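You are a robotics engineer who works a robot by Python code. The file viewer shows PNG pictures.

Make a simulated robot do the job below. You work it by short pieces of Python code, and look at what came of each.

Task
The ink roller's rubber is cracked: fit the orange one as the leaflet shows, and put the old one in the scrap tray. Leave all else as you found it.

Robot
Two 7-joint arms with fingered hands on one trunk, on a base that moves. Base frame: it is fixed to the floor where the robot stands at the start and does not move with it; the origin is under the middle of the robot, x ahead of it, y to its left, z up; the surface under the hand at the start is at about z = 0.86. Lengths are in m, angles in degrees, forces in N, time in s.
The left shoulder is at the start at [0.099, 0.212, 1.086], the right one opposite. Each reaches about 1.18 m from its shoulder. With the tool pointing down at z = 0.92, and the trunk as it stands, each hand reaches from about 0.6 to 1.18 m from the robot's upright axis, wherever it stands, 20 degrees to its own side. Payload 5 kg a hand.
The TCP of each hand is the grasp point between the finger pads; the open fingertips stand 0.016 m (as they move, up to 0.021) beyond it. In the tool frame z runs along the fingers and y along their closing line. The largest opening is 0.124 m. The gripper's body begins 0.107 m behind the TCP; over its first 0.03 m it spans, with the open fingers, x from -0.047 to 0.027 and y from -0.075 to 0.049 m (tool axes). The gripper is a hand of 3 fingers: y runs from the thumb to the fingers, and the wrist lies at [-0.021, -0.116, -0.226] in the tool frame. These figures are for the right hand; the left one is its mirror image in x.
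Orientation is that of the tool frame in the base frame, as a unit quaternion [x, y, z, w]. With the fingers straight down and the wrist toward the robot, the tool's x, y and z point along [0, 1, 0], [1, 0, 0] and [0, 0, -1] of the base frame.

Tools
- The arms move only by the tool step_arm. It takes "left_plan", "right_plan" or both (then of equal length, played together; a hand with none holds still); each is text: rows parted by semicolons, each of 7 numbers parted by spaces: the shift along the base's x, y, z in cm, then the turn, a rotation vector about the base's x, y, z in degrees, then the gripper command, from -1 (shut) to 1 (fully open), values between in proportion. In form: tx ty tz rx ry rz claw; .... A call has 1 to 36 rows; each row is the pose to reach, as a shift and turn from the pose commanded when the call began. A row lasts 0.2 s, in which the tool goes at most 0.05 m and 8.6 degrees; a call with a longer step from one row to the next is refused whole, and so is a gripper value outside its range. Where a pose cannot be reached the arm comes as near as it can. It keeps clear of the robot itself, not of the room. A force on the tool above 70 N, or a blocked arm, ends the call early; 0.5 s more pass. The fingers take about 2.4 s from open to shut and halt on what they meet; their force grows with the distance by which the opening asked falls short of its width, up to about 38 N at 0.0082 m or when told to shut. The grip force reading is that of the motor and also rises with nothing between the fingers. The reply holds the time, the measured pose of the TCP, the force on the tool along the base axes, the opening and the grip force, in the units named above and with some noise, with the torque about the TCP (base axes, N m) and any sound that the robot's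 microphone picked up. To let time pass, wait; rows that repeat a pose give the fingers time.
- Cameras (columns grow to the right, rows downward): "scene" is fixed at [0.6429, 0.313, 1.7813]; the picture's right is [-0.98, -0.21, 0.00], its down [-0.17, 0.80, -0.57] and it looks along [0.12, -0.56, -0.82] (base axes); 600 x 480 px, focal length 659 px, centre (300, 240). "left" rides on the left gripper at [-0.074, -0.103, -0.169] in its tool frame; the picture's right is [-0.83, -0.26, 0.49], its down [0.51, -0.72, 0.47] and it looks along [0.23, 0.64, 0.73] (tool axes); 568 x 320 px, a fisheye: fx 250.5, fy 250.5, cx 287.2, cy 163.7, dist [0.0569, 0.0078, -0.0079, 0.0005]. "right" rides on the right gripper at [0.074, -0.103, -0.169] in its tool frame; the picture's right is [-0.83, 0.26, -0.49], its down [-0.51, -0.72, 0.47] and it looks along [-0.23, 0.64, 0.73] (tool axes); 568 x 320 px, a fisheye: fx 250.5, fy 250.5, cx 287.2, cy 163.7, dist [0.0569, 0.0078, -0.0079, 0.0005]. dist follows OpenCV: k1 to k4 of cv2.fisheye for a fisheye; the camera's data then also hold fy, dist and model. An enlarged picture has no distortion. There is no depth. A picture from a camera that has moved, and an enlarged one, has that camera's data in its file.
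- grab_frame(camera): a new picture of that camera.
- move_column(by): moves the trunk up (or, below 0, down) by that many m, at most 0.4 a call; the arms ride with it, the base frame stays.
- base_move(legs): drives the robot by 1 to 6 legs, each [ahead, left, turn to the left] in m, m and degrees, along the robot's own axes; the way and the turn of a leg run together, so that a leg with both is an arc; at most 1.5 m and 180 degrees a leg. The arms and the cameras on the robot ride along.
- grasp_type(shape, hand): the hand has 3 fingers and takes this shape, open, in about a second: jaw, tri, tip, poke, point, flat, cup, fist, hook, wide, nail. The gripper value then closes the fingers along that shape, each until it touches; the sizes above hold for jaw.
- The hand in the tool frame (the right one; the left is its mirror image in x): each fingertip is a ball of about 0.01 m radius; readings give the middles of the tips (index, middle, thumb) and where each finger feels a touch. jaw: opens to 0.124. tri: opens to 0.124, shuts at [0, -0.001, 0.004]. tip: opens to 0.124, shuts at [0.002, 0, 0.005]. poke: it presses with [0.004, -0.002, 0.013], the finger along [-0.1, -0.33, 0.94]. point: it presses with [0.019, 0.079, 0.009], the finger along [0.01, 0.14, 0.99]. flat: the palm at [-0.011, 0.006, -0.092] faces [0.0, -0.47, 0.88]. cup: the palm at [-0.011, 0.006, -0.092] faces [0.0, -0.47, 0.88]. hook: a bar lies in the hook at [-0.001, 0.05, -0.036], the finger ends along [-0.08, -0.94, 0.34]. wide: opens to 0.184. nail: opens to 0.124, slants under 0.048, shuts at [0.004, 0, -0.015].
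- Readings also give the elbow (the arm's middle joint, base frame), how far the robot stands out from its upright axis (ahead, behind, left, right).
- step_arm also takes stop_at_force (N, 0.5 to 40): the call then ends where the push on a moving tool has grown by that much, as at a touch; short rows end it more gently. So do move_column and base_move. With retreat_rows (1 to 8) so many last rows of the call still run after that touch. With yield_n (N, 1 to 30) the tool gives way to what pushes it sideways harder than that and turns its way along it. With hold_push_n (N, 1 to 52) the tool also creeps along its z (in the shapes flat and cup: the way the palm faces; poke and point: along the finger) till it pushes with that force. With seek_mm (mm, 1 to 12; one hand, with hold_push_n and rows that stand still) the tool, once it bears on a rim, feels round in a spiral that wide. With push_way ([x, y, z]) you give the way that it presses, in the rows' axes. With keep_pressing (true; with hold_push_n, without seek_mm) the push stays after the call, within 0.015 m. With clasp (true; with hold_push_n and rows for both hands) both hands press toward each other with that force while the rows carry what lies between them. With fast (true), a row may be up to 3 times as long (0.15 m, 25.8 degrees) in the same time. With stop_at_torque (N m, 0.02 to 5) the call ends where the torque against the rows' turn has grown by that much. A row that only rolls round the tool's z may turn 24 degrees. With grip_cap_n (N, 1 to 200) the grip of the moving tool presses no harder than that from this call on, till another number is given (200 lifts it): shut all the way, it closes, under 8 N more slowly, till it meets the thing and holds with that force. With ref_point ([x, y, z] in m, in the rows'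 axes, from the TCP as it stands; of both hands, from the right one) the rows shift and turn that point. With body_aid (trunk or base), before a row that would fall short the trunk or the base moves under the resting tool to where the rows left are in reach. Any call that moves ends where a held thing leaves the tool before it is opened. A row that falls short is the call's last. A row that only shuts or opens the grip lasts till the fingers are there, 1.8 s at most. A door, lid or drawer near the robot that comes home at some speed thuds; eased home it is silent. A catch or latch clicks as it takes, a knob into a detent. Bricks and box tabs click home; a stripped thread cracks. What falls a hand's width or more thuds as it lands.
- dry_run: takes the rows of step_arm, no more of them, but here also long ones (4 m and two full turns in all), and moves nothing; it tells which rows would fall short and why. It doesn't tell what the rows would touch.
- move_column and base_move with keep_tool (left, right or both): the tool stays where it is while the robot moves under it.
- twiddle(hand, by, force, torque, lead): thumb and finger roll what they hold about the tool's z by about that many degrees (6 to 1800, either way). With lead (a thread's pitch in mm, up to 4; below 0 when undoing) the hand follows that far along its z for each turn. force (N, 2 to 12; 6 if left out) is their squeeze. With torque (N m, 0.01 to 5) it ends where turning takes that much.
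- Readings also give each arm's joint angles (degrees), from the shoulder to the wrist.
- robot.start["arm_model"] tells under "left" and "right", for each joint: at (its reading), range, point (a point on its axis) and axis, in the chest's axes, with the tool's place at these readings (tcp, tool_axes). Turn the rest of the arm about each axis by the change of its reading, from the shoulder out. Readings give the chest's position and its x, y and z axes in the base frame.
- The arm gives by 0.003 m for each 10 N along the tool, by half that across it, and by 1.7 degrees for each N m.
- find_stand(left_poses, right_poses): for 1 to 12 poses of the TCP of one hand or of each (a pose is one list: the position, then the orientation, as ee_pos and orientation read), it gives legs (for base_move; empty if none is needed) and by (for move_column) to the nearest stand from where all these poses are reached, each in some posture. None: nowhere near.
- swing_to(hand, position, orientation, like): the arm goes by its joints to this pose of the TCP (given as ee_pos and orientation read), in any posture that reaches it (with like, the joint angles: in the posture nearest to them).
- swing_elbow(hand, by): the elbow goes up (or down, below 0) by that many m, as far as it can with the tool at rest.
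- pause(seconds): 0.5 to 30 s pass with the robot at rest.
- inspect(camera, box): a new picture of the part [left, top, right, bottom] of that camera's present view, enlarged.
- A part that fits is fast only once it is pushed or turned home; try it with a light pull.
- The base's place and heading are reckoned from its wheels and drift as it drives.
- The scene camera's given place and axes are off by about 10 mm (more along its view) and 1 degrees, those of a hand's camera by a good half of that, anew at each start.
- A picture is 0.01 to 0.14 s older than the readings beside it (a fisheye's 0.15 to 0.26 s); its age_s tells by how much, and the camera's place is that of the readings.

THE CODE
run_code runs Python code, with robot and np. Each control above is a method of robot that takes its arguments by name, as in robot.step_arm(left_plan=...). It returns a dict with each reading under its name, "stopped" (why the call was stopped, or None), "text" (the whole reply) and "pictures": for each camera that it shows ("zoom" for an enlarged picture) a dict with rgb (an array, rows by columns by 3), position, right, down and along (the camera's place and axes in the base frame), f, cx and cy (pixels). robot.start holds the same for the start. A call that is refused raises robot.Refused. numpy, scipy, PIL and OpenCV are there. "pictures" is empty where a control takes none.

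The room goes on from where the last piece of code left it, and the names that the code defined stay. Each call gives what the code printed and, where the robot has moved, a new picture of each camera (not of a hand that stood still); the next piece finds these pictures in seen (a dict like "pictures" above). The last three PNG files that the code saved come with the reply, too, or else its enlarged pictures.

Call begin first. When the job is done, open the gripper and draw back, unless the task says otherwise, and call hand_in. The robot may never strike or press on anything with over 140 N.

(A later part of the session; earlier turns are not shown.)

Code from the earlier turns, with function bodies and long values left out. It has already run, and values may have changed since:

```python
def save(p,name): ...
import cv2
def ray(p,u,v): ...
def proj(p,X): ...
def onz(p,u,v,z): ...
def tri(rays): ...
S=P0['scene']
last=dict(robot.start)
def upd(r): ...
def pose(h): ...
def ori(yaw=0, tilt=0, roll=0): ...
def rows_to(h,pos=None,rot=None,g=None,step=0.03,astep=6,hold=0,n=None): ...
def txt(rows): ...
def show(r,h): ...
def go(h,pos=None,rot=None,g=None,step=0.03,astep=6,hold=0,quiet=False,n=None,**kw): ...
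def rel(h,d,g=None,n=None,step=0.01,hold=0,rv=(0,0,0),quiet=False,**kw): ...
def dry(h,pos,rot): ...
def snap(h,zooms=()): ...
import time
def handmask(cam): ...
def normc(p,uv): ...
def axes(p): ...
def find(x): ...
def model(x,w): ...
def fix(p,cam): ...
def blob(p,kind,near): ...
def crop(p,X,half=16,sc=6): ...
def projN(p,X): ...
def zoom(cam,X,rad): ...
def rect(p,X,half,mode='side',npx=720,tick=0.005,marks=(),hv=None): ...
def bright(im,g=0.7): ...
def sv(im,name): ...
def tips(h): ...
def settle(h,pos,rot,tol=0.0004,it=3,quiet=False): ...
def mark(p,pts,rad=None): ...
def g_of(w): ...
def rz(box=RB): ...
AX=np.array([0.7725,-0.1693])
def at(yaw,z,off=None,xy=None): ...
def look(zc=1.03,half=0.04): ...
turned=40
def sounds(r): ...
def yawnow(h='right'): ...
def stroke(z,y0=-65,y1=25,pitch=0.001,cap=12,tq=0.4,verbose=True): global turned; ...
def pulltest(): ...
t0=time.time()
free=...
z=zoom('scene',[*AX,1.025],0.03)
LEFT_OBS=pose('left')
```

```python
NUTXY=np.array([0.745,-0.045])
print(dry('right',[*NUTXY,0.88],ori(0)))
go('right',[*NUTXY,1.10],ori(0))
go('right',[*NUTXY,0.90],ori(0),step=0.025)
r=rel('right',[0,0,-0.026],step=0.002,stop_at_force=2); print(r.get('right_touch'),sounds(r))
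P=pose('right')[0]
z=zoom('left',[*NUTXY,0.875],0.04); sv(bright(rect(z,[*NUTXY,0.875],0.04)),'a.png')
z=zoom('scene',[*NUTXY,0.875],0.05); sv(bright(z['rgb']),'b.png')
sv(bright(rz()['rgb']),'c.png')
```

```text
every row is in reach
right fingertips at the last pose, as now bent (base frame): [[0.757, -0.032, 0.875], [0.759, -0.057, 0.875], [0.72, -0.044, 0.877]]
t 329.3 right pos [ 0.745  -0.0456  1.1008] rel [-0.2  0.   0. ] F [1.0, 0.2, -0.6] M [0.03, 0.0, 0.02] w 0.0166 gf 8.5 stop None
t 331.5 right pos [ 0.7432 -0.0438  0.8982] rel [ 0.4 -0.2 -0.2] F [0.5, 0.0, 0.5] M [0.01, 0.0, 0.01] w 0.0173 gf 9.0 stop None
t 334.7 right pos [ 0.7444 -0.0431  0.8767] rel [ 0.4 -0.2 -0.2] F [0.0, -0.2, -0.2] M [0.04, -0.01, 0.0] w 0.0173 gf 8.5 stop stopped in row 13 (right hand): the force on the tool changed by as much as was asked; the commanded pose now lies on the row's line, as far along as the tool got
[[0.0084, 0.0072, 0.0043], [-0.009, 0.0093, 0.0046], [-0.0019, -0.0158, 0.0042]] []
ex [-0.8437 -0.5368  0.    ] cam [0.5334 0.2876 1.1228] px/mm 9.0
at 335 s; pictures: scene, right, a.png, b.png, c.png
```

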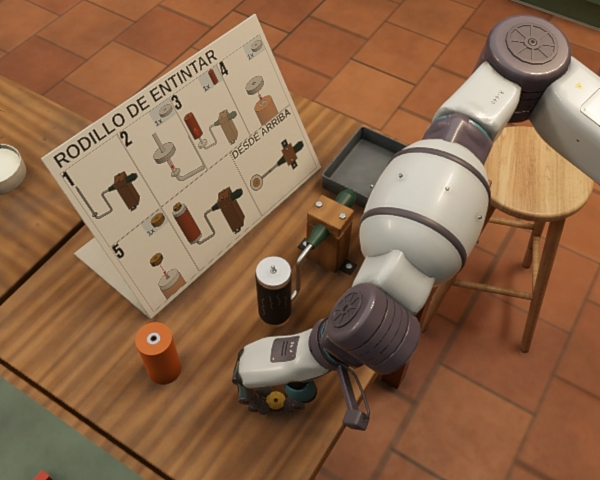

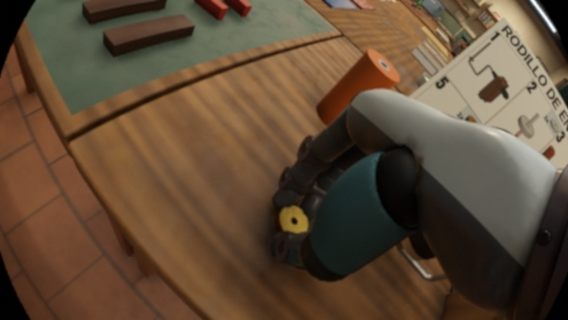

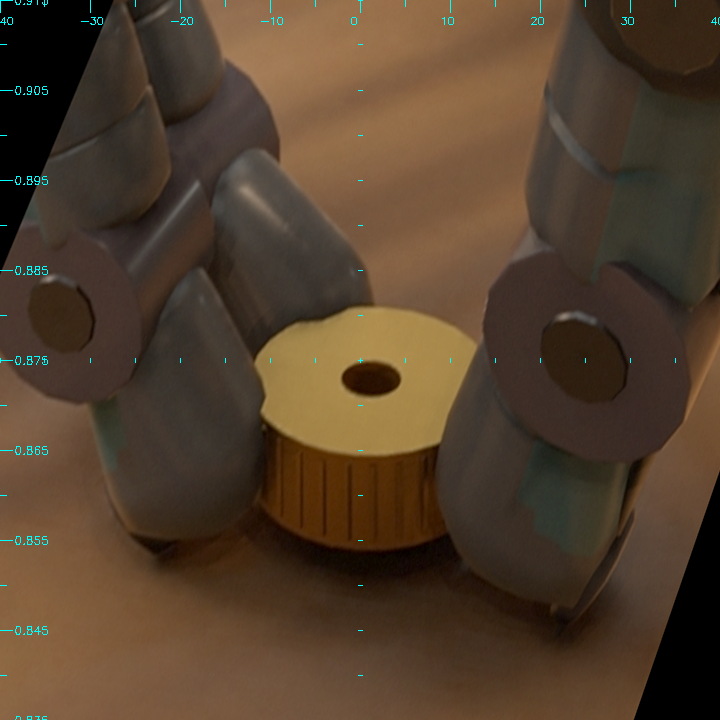

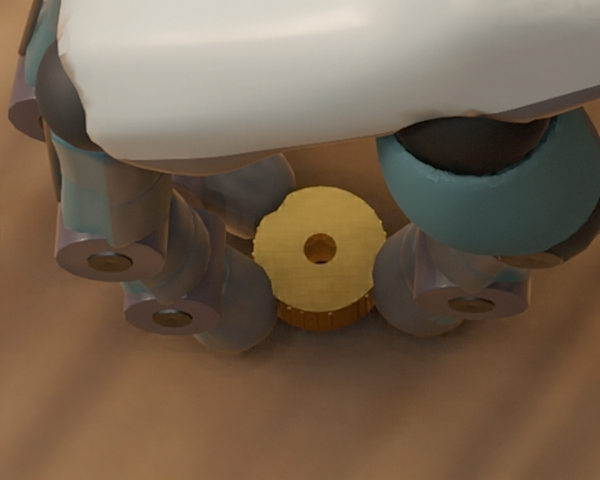

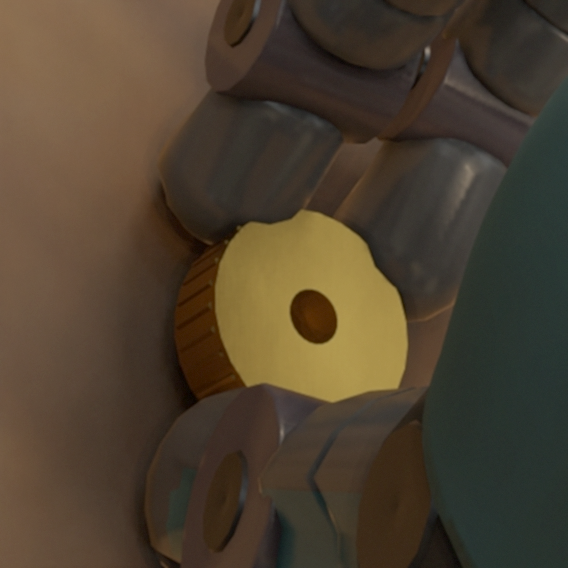

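```python
NUT_TABLE_POSE=pose('right')
rel('right',[0,0,0],g=-0.6,hold=1)
rel('right',[0,0,0],g=-0.3,hold=1)
rel('right',[0,0,0.03],step=0.005)
sv(bright(rz([220,175,340,295])['rgb']),'c.png')
go('right',[*NUTXY,1.10],ori(0),step=0.03)
go('right',[*AX,1.10],ori(10),g=0.35)
print(last['right_fingertips'],last['right_gripper_width'])
go('left',*LEFT_OBS)
z=zoom('scene',[*NUTXY,0.875],0.04); sv(rect(z,[*NUTXY,0.8745],0.03,'top'),'b.png')
```

```text
t 336.2 right pos [ 0.7444 -0.0432  0.8767] rel [ 0.3 -0.2 -0.2] F [0.2, 0.5, 0.3] M [0.01, 0.02, -0.01] w 0.0245 gf 0.1 stop None
t 337.6 right pos [ 0.7442 -0.0432  0.877 ] rel [ 0.4 -0.2 -0.2] F [0.1, -0.3, 1.1] M [0.0, 0.03, 0.01] w 0.0429 gf 0.0 stop None
t 339.2 right pos [ 0.744  -0.0456  0.9066] rel [ 0.4 -0.2 -0.2] F [0.1, -0.3, -0.3] M [-0.01, -0.01, 0.0] w 0.0423 gf 0.0 stop None
t 341.0 right pos [ 0.7437 -0.0436  1.1006] rel [-0.3 -0.1  0.1] F [-0.5, 0.2, 0.3] M [-0.04, 0.0, 0.04] w 0.0424 gf 0.0 stop None
t 342.6 right pos [ 0.7707 -0.1713  1.0994] rel [10.   0.2  0. ] F [-0.4, -1.0, -0.1] M [-0.01, -0.02, -0.02] w 0.0845 gf 0.0 stop None
[[0.0114, 0.051, 0.0049], [-0.0118, 0.0507, 0.0041], [0.0002, -0.0529, 0.0045]] 0.0845
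t 344.4 left pos [0.7783 0.0615 1.047 ] rel [-29.5 -49.8  -0.3] F [-0.2, -0.7, 0.2] M [0.02, 0.01, -0.04] w 0.1239 gf 0.2 stop None
at 344 s; pictures: scene, right, left, c.png, b.png
```

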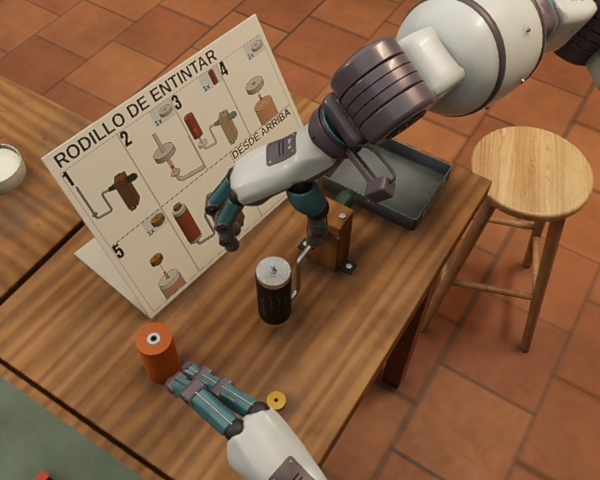

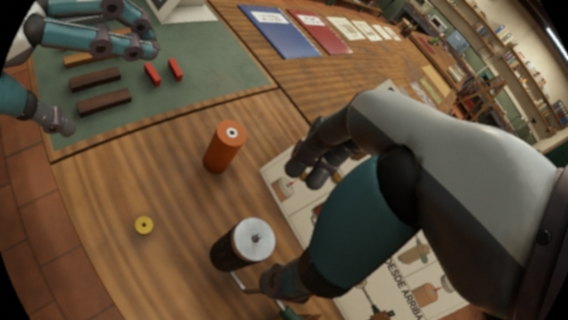

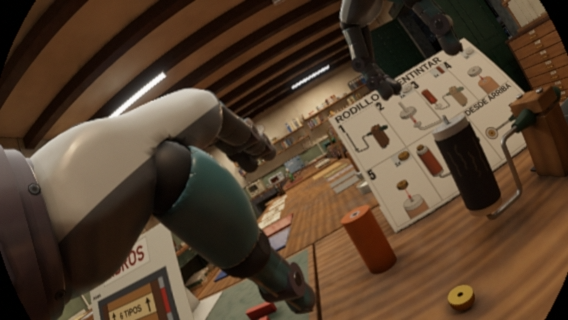

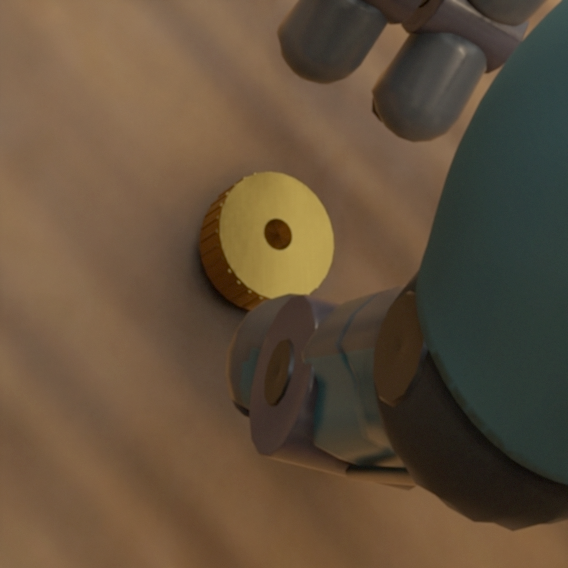

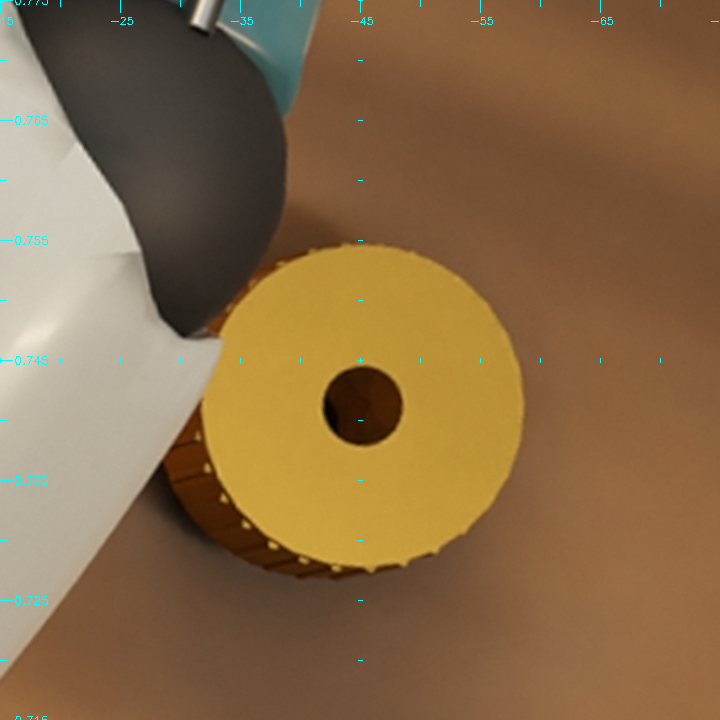

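```python
NUTXY=np.array([0.7412,-0.0453])
p,q=at(10,1.05); go('right',p,q,g=0.2); settle('right',p,q,tol=0.001,it=2)
p,q=at(10,0.987); r=go('right',p,q,step=0.005,stop_at_force=3)
r=rel('right',[0,0,0],g=-0.05,hold=2); print(r['right_fingertips'],r.get('right_touch'))
look(1.0,0.06)
```

```text
t 345.3 right pos [ 0.7729 -0.169   1.0496] rel [ 9.8  0.1 -0.1] F [0.0, -0.3, -1.3] M [-0.02, -0.02, -0.01] w 0.0748 gf 5.0 stop None
t 345.8 right pos [ 0.7729 -0.1691  1.0499] rel [ 9.8  0.1 -0.1] F [0.4, -0.2, 0.5] M [0.02, -0.02, -0.01] w 0.0737 gf 0.1 stop None
t 348.8 right pos [ 0.7736 -0.1702  0.9871] rel [10.4  0.2 -0.1] F [-0.9, -0.3, 0.9] M [0.0, -0.02, -0.01] w 0.0741 gf 0.0 stop None
t 350.4 right pos [ 0.7734 -0.1701  0.9873] rel [10.4  0.2 -0.1] F [-0.4, 0.2, 0.0] M [0.0, 0.02, 0.01] w 0.0584 gf 0.0 stop None
[[0.0116, 0.0389, 0.0055], [-0.0121, 0.0397, 0.0054], [0.0, -0.0401, 0.0031]] None
ex [-0.7841 -0.6206  0.    ] cam [0.5678 0.0893 1.0731] px/mm 6.0
at 350 s; pictures: scene, right, a.png, b.png, c.png
```

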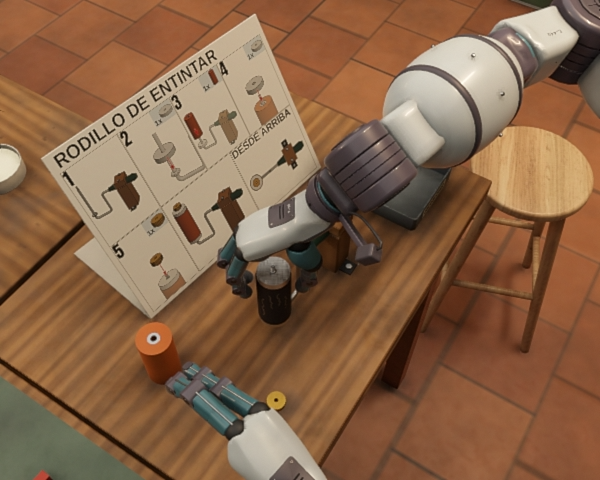

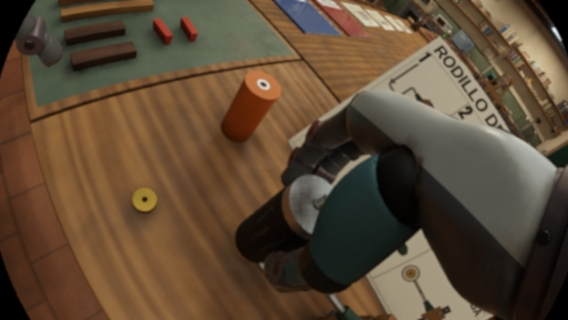

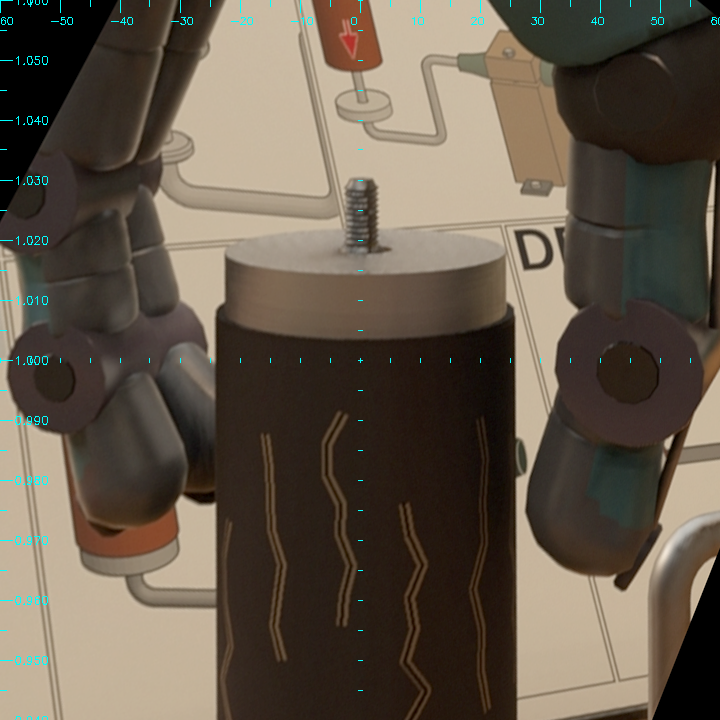

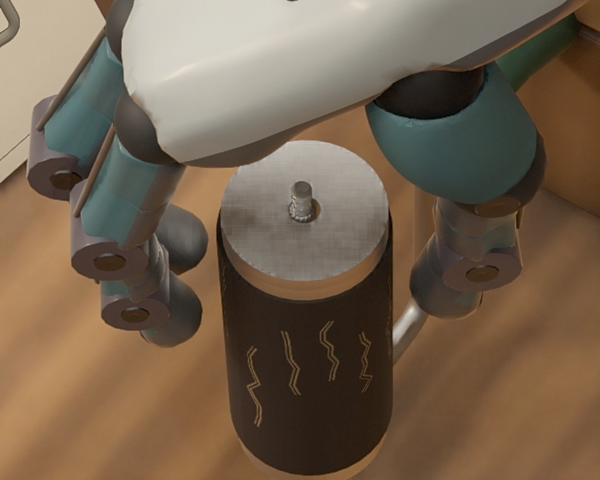

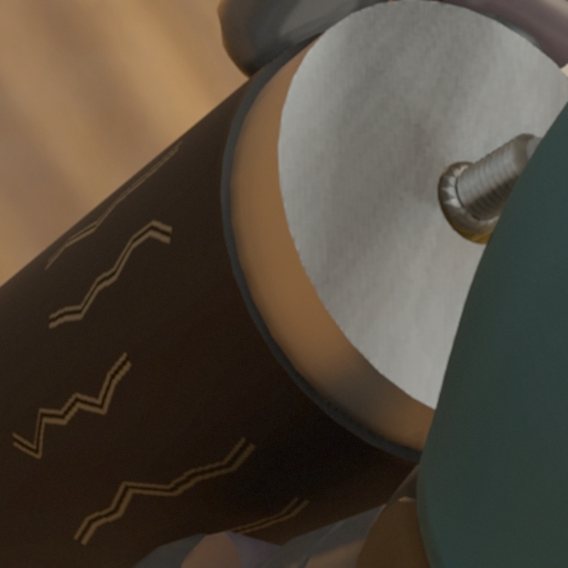

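```python
r=rel('right',[0,0,0],g=-1,hold=3,grip_cap_n=14); print(r['right_fingertips'],r.get('right_touch'),r['right_mean force'])
RUB_POSE=pose('right'); REF_rub=rz([220,150,340,270])
r=rel('right',[0,0,0.03],step=0.003,stop_at_force=8,hold=2); print(r.get('right_mean force'),sounds(r))
z=zoom('left',[*AX,0.97],0.1); sv(bright(rect(z,[*AX,0.97],0.1)),'a.png')
```

```text
t 352.4 right pos [ 0.7736 -0.17    0.987 ] rel [10.4  0.2  0. ] F [0.7, -0.1, 0.3] M [0.05, -0.06, 0.01] w 0.0397 gf 14.1 stop None
[[0.0123, 0.0293, 0.0044], [-0.0119, 0.0283, 0.0047], [-0.0001, -0.032, 0.0022]] [[0.0099, 0.0221, 0.0055], [-0.0091, 0.0225, 0.0053], [0.002, -0.024, 0.0031]] [-0.07, 0.13, 0.14]
t 355.0 right pos [ 0.7733 -0.169   1.0162] rel [10.4  0.2 -0.1] F [-1.6, -3.1, -4.1] M [-0.01, 0.01, -0.03] w 0.0387 gf 14.3 stop None
[-0.44, -2.14, -4.13] []
ex [-0.7842 -0.6205  0.    ] cam [0.5682 0.0889 1.0729] px/mm 3.6
at 355 s; pictures: scene, right, a.png
```

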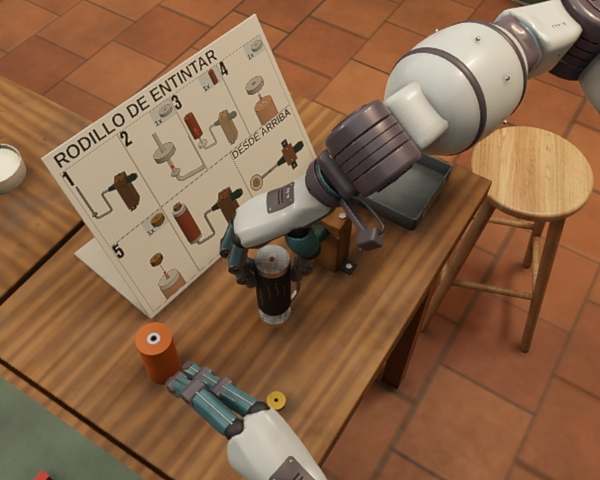

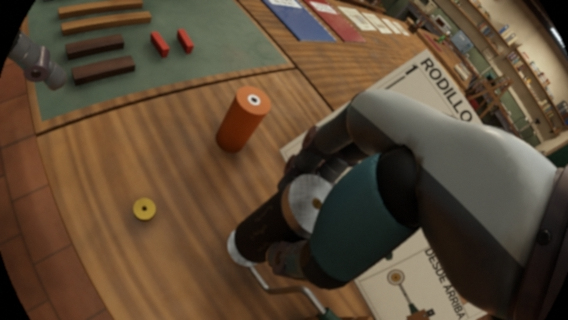

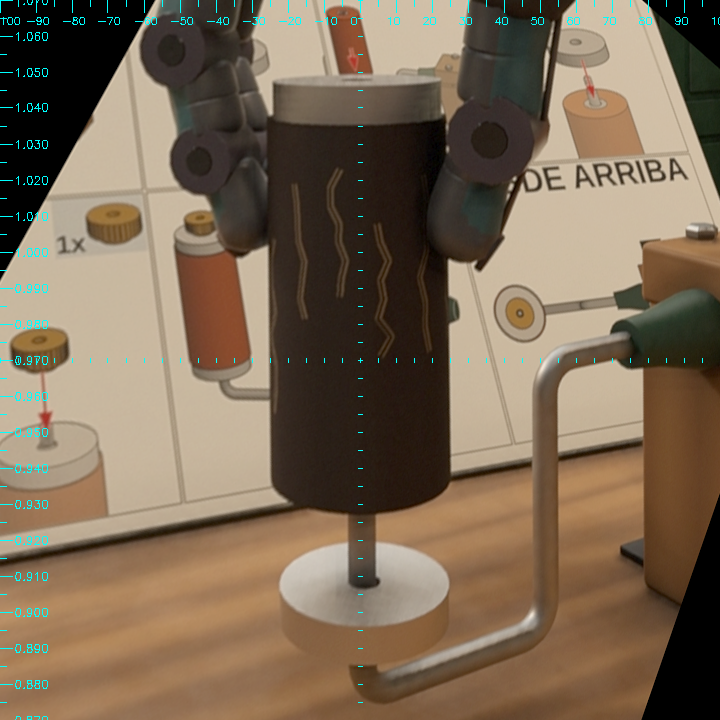

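```python
r=rel('right',[0,-0.0007,0.04],step=0.004,stop_at_force=8,hold=2); print(r.get('right_mean force'),sounds(r))
if not r['stopped']:
    r=rel('right',[0,0,0.035],step=0.003,stop_at_force=8,hold=2); print(r.get('right_mean force'),sounds(r))
if not r['stopped']:
    r=rel('right',[0,0,0.035],step=0.003,stop_at_force=8,hold=2); print(r.get('right_mean force'),sounds(r))
z=zoom('left',[*AX,1.08],0.1); sv(bright(rect(z,[*AX,1.08],0.1)),'a.png')
z=zoom('left',[*AX,0.97],0.1); sv(bright(rect(z,[*AX,0.97],0.1)),'b.png')
```

```text
t 357.8 right pos [ 0.7739 -0.1704  1.0565] rel [10.4  0.2 -0.1] F [0.7, 0.0, -2.4] M [-0.01, -0.02, 0.0] w 0.0383 gf 14.1 stop None
[0.11, 0.02, -2.38] []
t 360.8 right pos [ 0.7731 -0.1687  1.0913] rel [10.4  0.2 -0.1] F [0.2, -0.8, -2.7] M [0.03, 0.0, 0.0] w 0.0383 gf 14.6 stop None
[-0.14, 0.07, -2.83] []
t 363.9 right pos [ 0.7739 -0.1685  1.1253] rel [10.4  0.2 -0.1] F [-0.8, -0.1, -2.5] M [0.0, -0.02, 0.0] w 0.0369 gf 13.7 stop None
[0.22, -0.17, -2.59] []
ex [-0.7846 -0.6201  0.    ] cam [0.5682 0.0892 1.0729] px/mm 3.6
ex [-0.7846 -0.6201  0.    ] cam [0.5682 0.0892 1.0729] px/mm 3.6
at 364 s; pictures: scene, right, a.png, b.png
```

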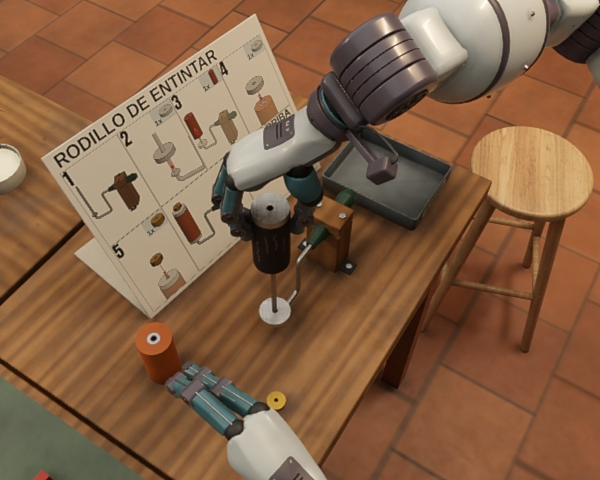

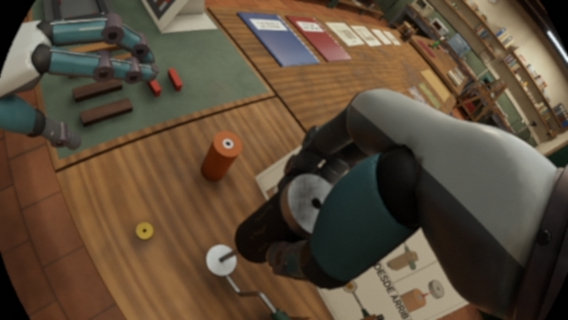

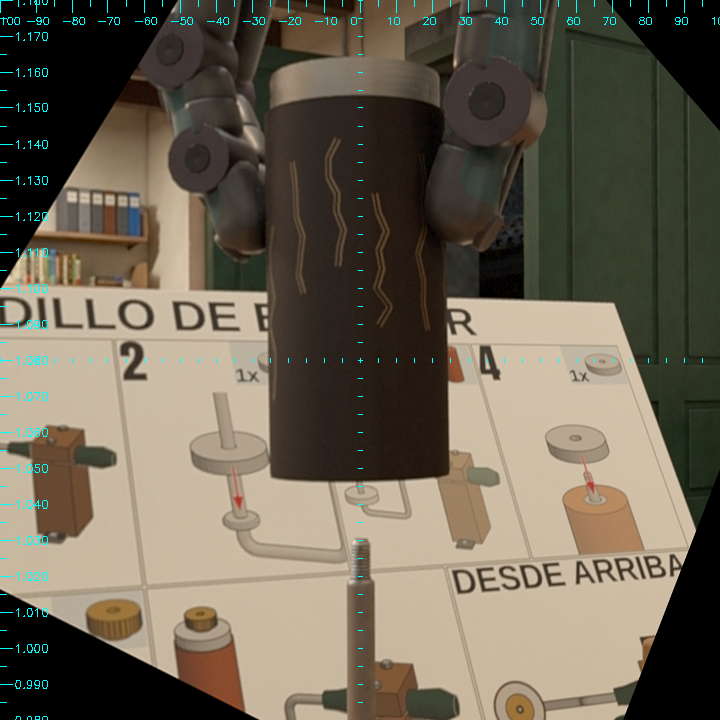

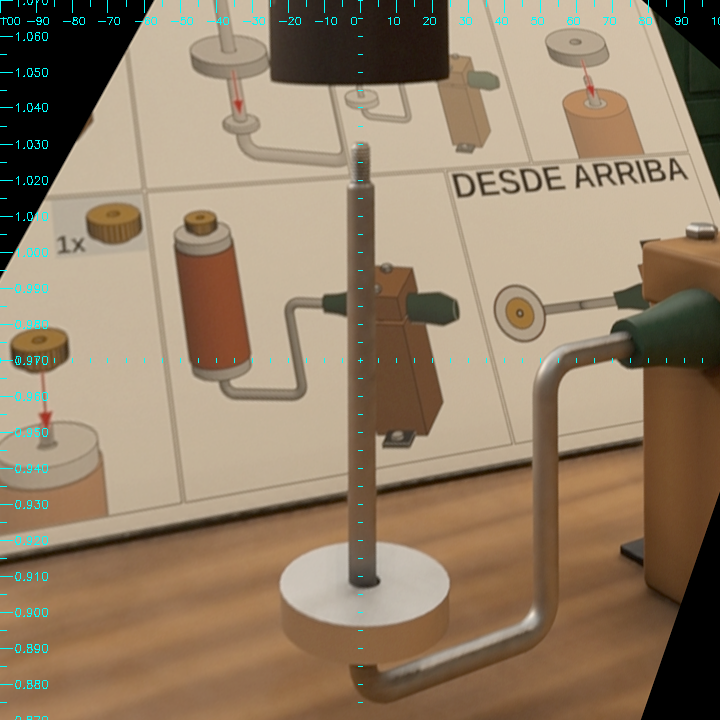

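```python
AX_REF_L=zoom('left',[*AX,1.03],0.04)
OLDXY=np.array([0.83,0.02])
print(onz(fix(S,'scene'),100,432,0.86),onz(fix(S,'scene'),0,362,0.86))
LEFT_AWAY=([0.74,0.32,1.12],ori(-30,50))
print(dry('left',*LEFT_AWAY)[:60]); go('left',*LEFT_AWAY)
print(dry('right',[*OLDXY,0.94],ori(0))[:100])
rel('right',[0,0,0.01])
go('right',[*OLDXY,1.13],ori(0),step=0.012)
go('right',[*OLDXY,0.96],ori(0),step=0.015)
r=rel('right',[0,0,-0.026],step=0.002,stop_at_force=3); print(r.get('right_touch'),sounds(r))
r=upd(robot.pause(seconds=0.5)); print(r['right_mean force'])
z=zoom('left',[*OLDXY,0.92],0.08); sv(bright(rect(z,[*OLDXY,0.92],0.08)),'a.png')
```

```text
[0.9741 0.0476 0.86  ] [ 1.1603 -0.0213  0.86  ]
every row is in reach
left fingertips at the last pose, as n
t 366.4 left pos [0.74   0.3202 1.1211] rel [-29.8 -49.9  -0.2] F [-0.7, 0.5, -0.3] M [-0.02, -0.03, -0.02] w 0.1239 gf 0.2 stop None
every row is in reach
right fingertips at the last pose, as now bent (base frame): [[0.857, 0.032, 0
t 367.1 right pos [ 0.7742 -0.1698  1.1367] rel [10.4  0.2  0.1] F [0.3, 1.2, -3.4] M [0.0, 0.0, 0.0] w 0.037 gf 14.2 stop None
t 371.1 right pos [0.8282 0.0206 1.1294] rel [-0.1 -0.3  0.2] F [-0.4, -0.9, -2.8] M [0.01, 0.03, -0.02] w 0.0395 gf 14.6 stop None
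t 373.8 right pos [0.8324 0.022  0.961 ] rel [-0.   0.2 -0.1] F [0.2, -0.1, -2.9] M [-0.03, 0.06, 0.03] w 0.0395 gf 13.2 stop None
t 376.7 right pos [0.8301 0.0204 0.9362] rel [0.  0.2 0. ] F [-0.4, -0.6, 0.1] M [-0.06, 0.03, -0.02] w 0.0395 gf 13.9 stop None
[[0.01, 0.0221, 0.0043], [-0.0071, 0.0201, 0.0035], [0.0022, -0.0242, 0.0026]] []
[-0.3, 0.12, 0.94]
ex [-0.7357 -0.6774  0.    ] cam [0.5291 0.3468 1.1449] px/mm 4.5
at 377 s; pictures: scene, right, left, a.png
```

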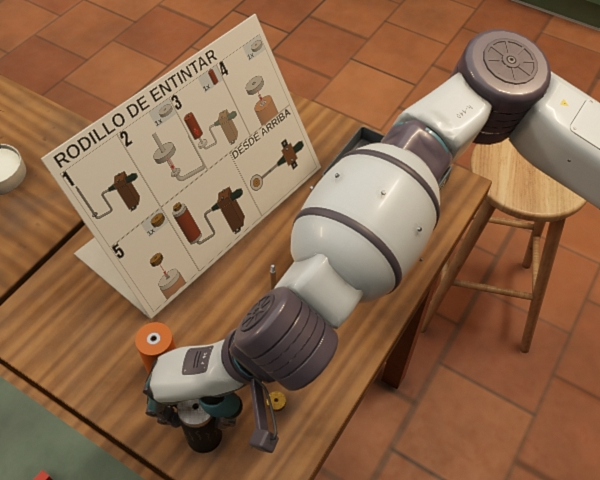

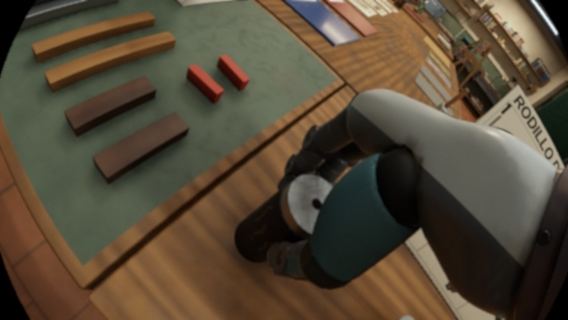

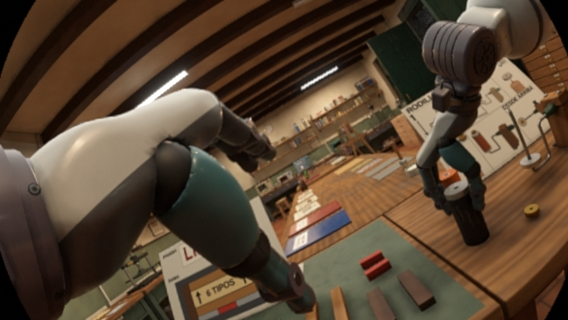

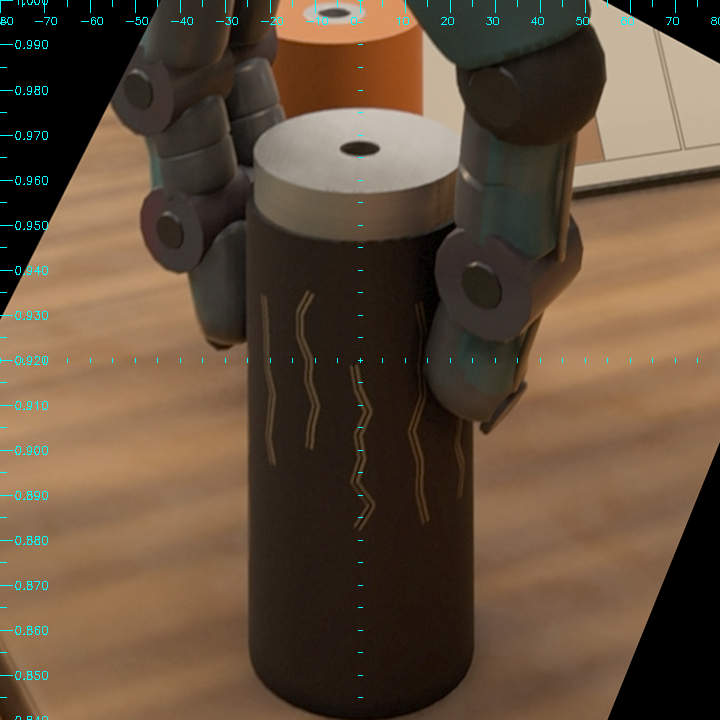

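```python
rel('right',[0,0,0],g=-0.1,hold=1)
rel('right',[0,0,0],g=0.2,hold=1)
rel('right',[0,0,0.08],step=0.01)
ORXY=np.array([0.9164,-0.0637])
print(dry('right',[*ORXY,0.94],ori(0))[:100])
go('right',[*ORXY,1.016],ori(0),step=0.02)
settle('right',np.array([*ORXY,1.016]),ori(0),tol=0.001,it=2)
z=zoom('right',[*ORXY,0.96],0.035); sv(rect(z,[*ORXY,0.9595],0.03,'top'),'a.png')
z=zoom('scene',[*ORXY,0.96],0.035); sv(rect(z,[*ORXY,0.9595],0.03,'top'),'b.png')
print(last['right_elbow'])
```

```text
t 378.8 right pos [0.8312 0.0193 0.9348] rel [-0.   0.2 -0.1] F [0.5, -0.3, -0.9] M [0.04, 0.02, 0.01] w 0.054 gf 0.1 stop None
t 379.8 right pos [0.8312 0.0193 0.9349] rel [-0.   0.2 -0.1] F [0.5, -0.6, -0.3] M [0.02, -0.02, -0.01] w 0.0722 gf 0.0 stop None
t 381.9 right pos [0.8323 0.0211 1.0145] rel [0.  0.2 0. ] F [-0.9, 0.1, 0.3] M [-0.05, 0.0, 0.02] w 0.0723 gf 0.0 stop None
every row is in reach
right fingertips at the last pose, as now bent (base frame): [[0.962, -0.053, 
t 383.7 right pos [ 0.9132 -0.0648  1.0141] rel [0.  0.3 0. ] F [0.8, 0.1, -0.5] M [-0.02, 0.02, 0.01] w 0.0723 gf 0.1 stop None
t 386.2 right pos [ 0.9163 -0.0613  1.0146] rel [ 0.4  0.  -0.5] F [0.7, 0.4, -0.9] M [-0.01, 0.02, 0.0] w 0.0723 gf 0.0 stop None
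[0.5126, -0.4187, 1.2095]
at 386 s; pictures: scene, right, a.png, b.png
```

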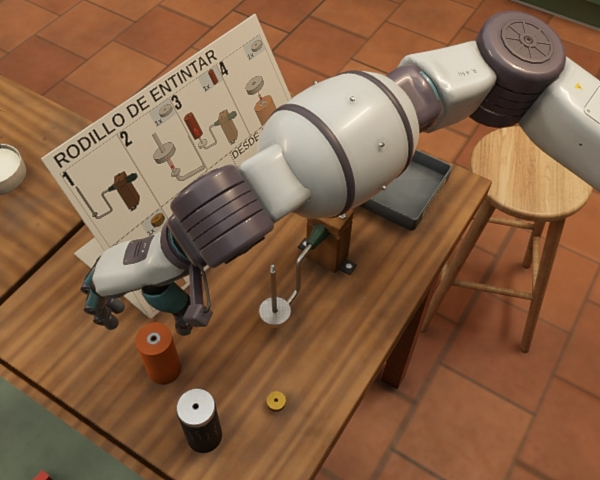

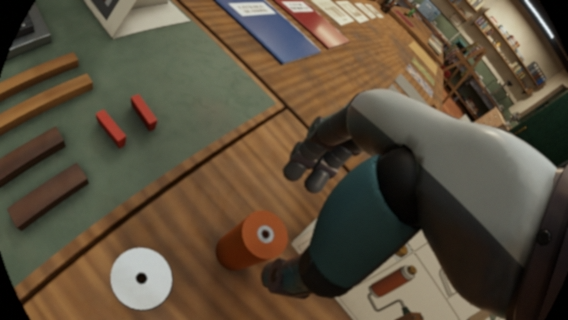

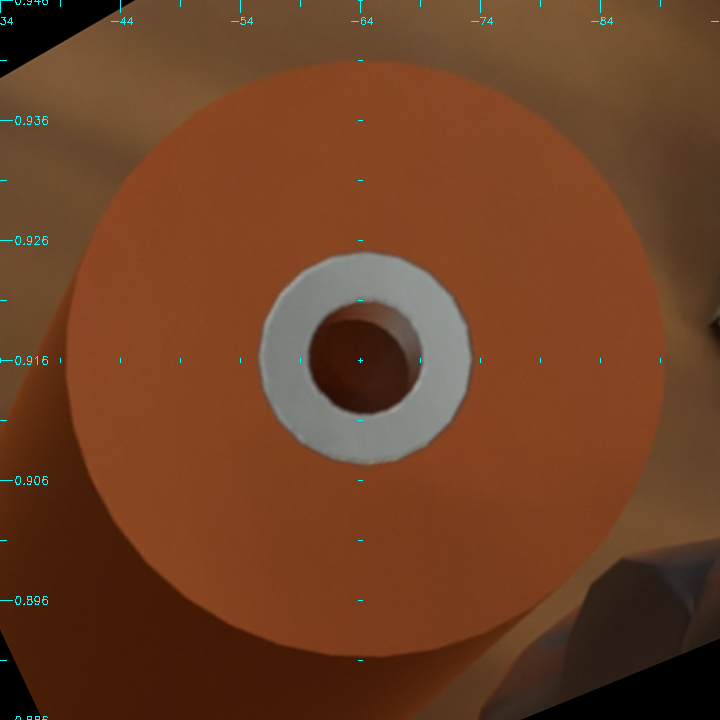

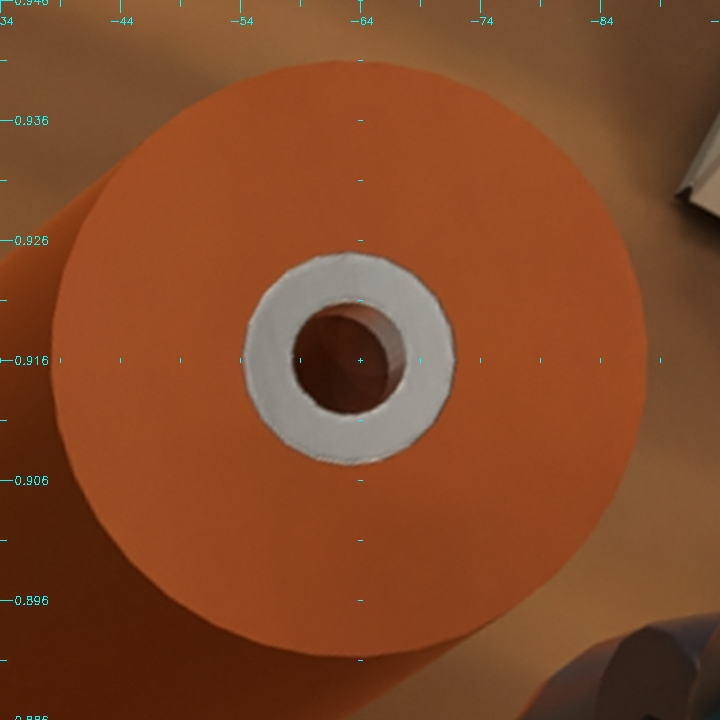

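```python
ORXY=np.array([0.9166,-0.0638])
def nudge(h,pos,rot=None,tol=0.0007,it=4,gain=0.6,quiet=False):
    for i in range(it):
        upd(robot.pause(seconds=0.5)); p,q=pose(h); e=np.array(pos)-p
        rv=np.zeros(3) if rot is None else np.degrees((rot*q.inv()).as_rotvec())
        if np.linalg.norm(e)<tol and np.linalg.norm(rv)<0.4: break
        rel(h,e*gain,rv=rv*gain,n=2,hold=1,quiet=True)
    if not quiet: show({},h)
r=go('right',[*ORXY,0.9385],ori(0),step=0.006,stop_at_force=3)
nudge('right',[*ORXY,0.9385],ori(0),tol=0.001)
r=rel('right',[0,0,0],g=-0.1,hold=1)
r=rel('right',[0,0,0],g=-1,hold=3,grip_cap_n=14); print(r['right_fingertips'],r.get('right_touch'),r['right_mean force'])
r=rel('right',[0,0,0.03],step=0.004,hold=2); print(r.get('right_mean force'),sounds(r))
sv(np.hstack([bright(REF_rub['rgb']),bright(rz([220,150,340,270])['rgb'])]),'c.png')
```

```text
t 389.8 right pos [ 0.9163 -0.0647  0.9418] rel [-0.2  0.   0.2] F [0.2, -0.1, 0.7] M [0.0, -0.01, 0.01] w 0.0723 gf 0.1 stop None
t 391.5 right pos [ 0.9167 -0.064   0.9377] rel [-0.2  0.   0.2] F [0.7, 0.0, -1.0] M [-0.01, -0.01, 0.01] w 0.0723 gf 0.1 stop None
t 392.9 right pos [ 0.9167 -0.064   0.9378] rel [-0.2  0.   0.2] F [-0.1, -0.3, -0.3] M [-0.01, 0.02, 0.01] w 0.0555 gf 0.1 stop None
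t 394.3 right pos [ 0.9168 -0.0638  0.9374] rel [-0.2 -0.1  0.1] F [0.7, 0.7, 0.0] M [0.0, 0.02, -0.01] w 0.041 gf 14.2 stop None
[[0.0117, 0.0295, 0.0045], [-0.0134, 0.0287, 0.004], [0.0, -0.0307, 0.0026]] [[0.0089, 0.0242, 0.0053], [-0.011, 0.0223, 0.0037], [-0.0023, -0.0235, 0.0029]] [0.38, 0.17, -0.11]
t 396.4 right pos [ 0.9157 -0.0649  0.967 ] rel [-0.2  0.   0.2] F [0.9, 0.1, -2.6] M [0.02, 0.02, 0.0] w 0.0409 gf 13.5 stop None
[0.33, 0.16, -2.42] []
at 396 s; pictures: scene, right, c.png
```

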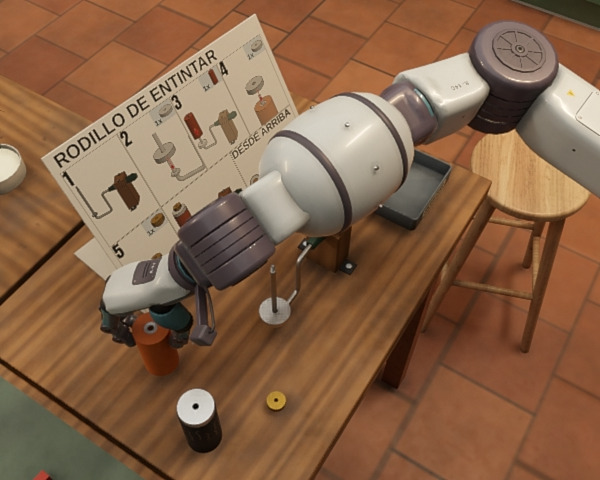

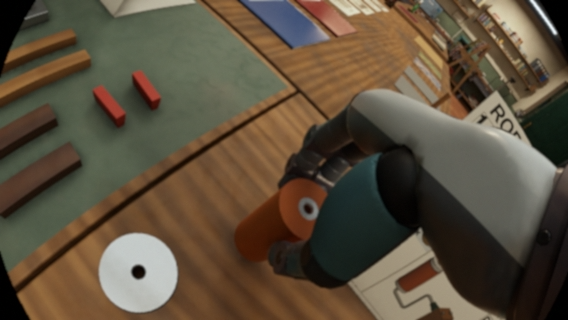

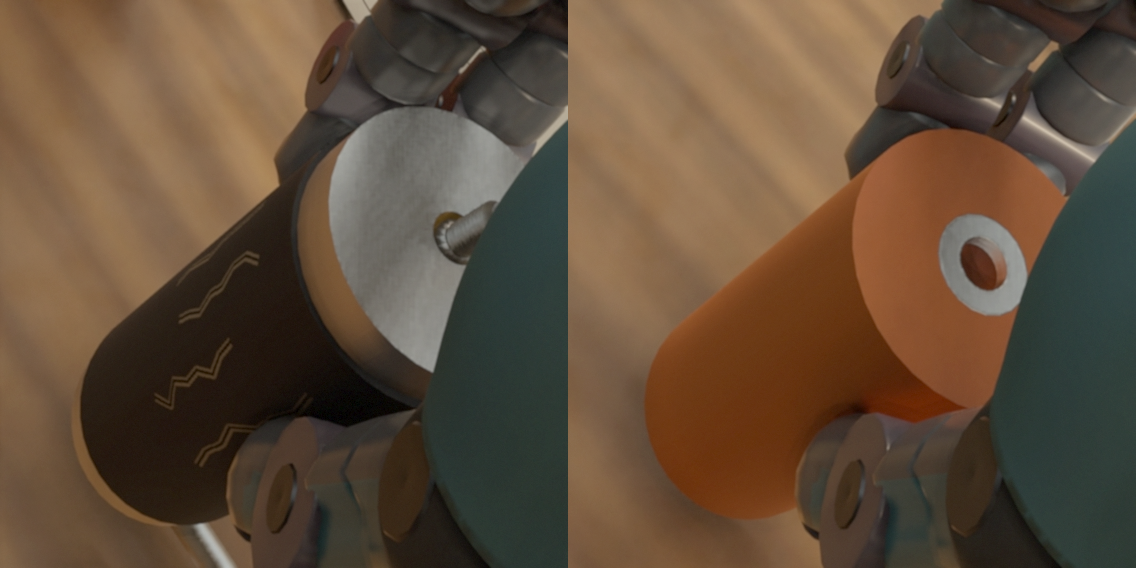

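```python
go('right',[*ORXY,1.13],ori(0),step=0.015)
go('right',[*AX,1.13],ori(10),step=0.015)
go('left',*LEFT_OBS)
go('right',[*AX,1.116],ori(10),step=0.004)
nudge('right',[*AX,1.116],ori(10))
def circ(c,r,z,n=72): 
    a=np.linspace(0,2*np.pi,n,endpoint=False); return np.c_[c[0]+r*np.cos(a),c[1]+r*np.sin(a),np.full(n,z)]
def dots(p,pts,col=(0,255,255)):
    im=np.asarray(p['rgb']).astype(np.uint8).copy()
    for u,v in projN(p,pts): cv2.circle(im,(int(round(u)),int(round(v))),1,col,-1)
    q=dict(p); q['rgb']=im; return q
z=zoom('left',[*AX,1.07],0.08); sv(bright(rect(z,[*AX,1.07],0.075)),'a.png')
zs=zoom('scene',[*AX,1.07],0.08); 
zb=pose('right')[0][2]-0.0779
sv(bright(dots(zs,np.r_[circ(AX,0.025,zb),circ(AX,0.025,zb+0.1),circ(AX,0.00475,zb+0.1,16)])['rgb']),'b.png')
zr=rz([220,170,340,290])
sv(bright(dots(zr,np.r_[circ(AX,0.025,zb),circ(AX,0.025,zb+0.1),circ(AX,0.00475,zb+0.1,16),circ(AX,0.0235,0.907)])['rgb']),'c.png')
```

```text
t 399.1 right pos [ 0.9189 -0.0632  1.1322] rel [-0.2  0.   0.2] F [0.3, -0.7, -3.4] M [-0.01, 0.04, 0.02] w 0.0407 gf 14.0 stop None
t 402.2 right pos [ 0.7716 -0.1687  1.1289] rel [10.2 -0.2  0.1] F [-0.1, -0.7, -1.4] M [-0.02, 0.0, -0.01] w 0.0392 gf 14.0 stop None
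t 404.7 left pos [0.7804 0.0565 1.0467] rel [-29.6 -50.1  -0.3] F [0.0, -0.1, 0.1] M [-0.01, -0.03, 0.01] w 0.1239 gf 0.0 stop None
t 405.7 right pos [ 0.7704 -0.1697  1.1178] rel [10.2 -0.2 -0. ] F [-0.1, 0.9, -2.3] M [0.0, -0.02, 0.02] w 0.0389 gf 13.9 stop None
t 410.9 right pos [ 0.7729 -0.1684  1.1171] rel [ 9.8  0.2 -0.1] F [0.1, -0.3, -2.7] M [-0.06, -0.01, 0.01] w 0.0388 gf 14.6 stop None
ex [-0.7821 -0.6231  0.    ] cam [0.5708 0.0839 1.0713] px/mm 4.8
at 411 s; pictures: scene, right, left, a.png, b.png, c.png
```

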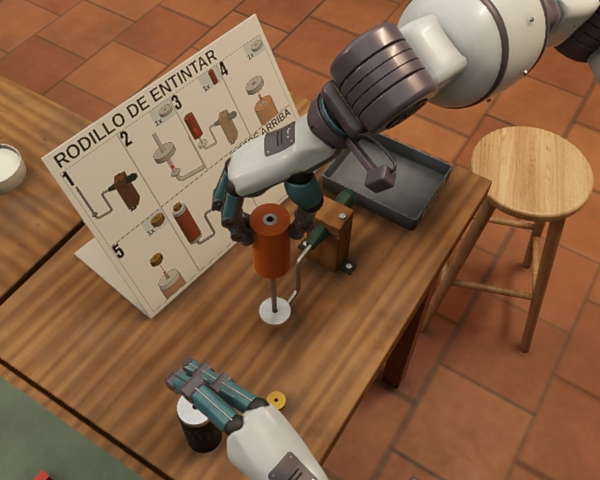

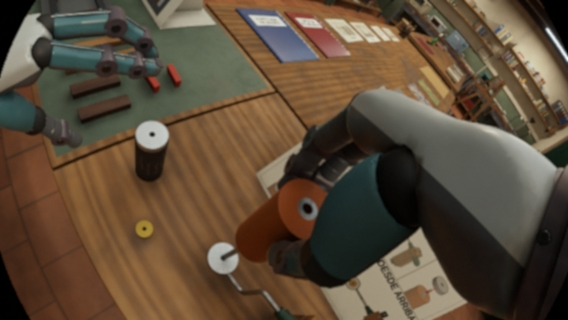

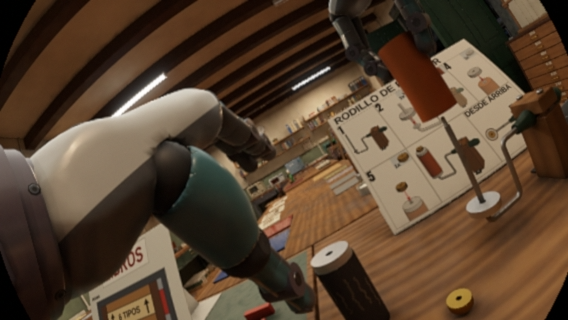

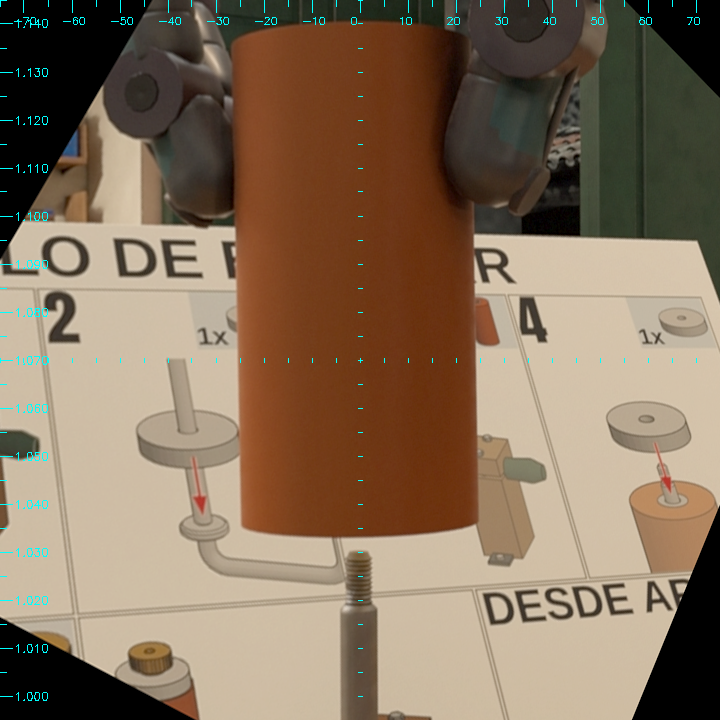

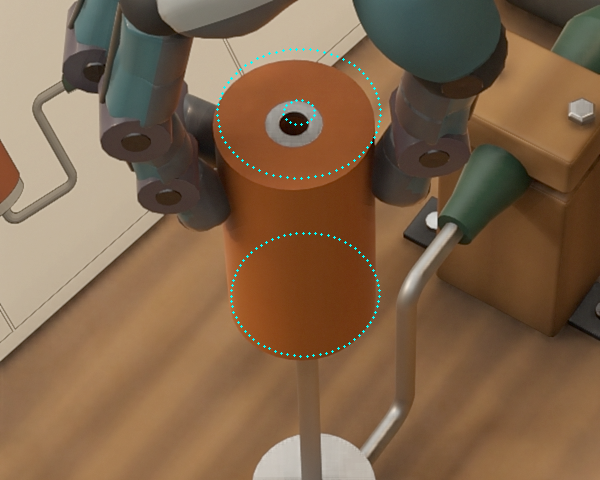

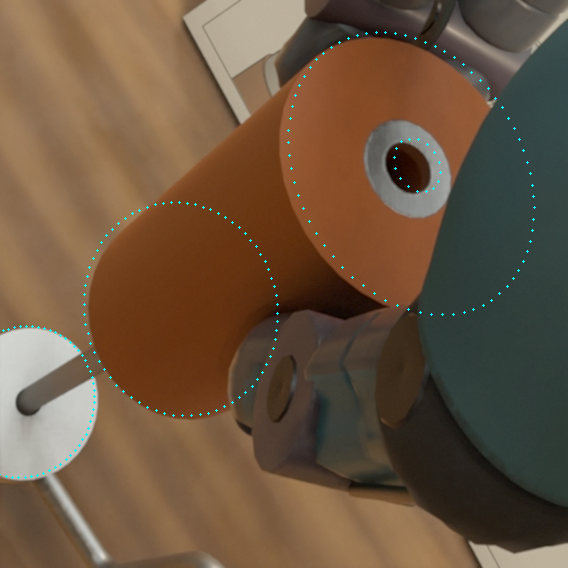

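```python
top,e=tri([ray(zs,294,124),ray(zr,408,168)]); print('top',top,e)
for zb in (1.036,):
    print(onz(zs,294,124,zb+0.1),onz(zr,408,168,zb+0.1))
    sv(bright(rect(zs,[*AX,zb],0.035,'top')),'a.png')
    sv(bright(rect(zr,[*AX,zb],0.035,'top')),'b.png')
print('washer centre', onz(zr,28,402,0.907))
z2=zoom('scene',[*AX,0.907],0.04); sv(bright(rect(z2,[*AX,0.907],0.035,'top')),'c.png')
```

```text
top [ 0.7744 -0.1696  1.1334] [0.0007313934937683947, 0.0007313934937682681]
[ 0.7735 -0.1669  1.136 ] [ 0.7731 -0.1692  1.136 ]
washer centre [ 0.7722 -0.1705  0.907 ]
at 411 s; pictures: a.png, b.png, c.png
```

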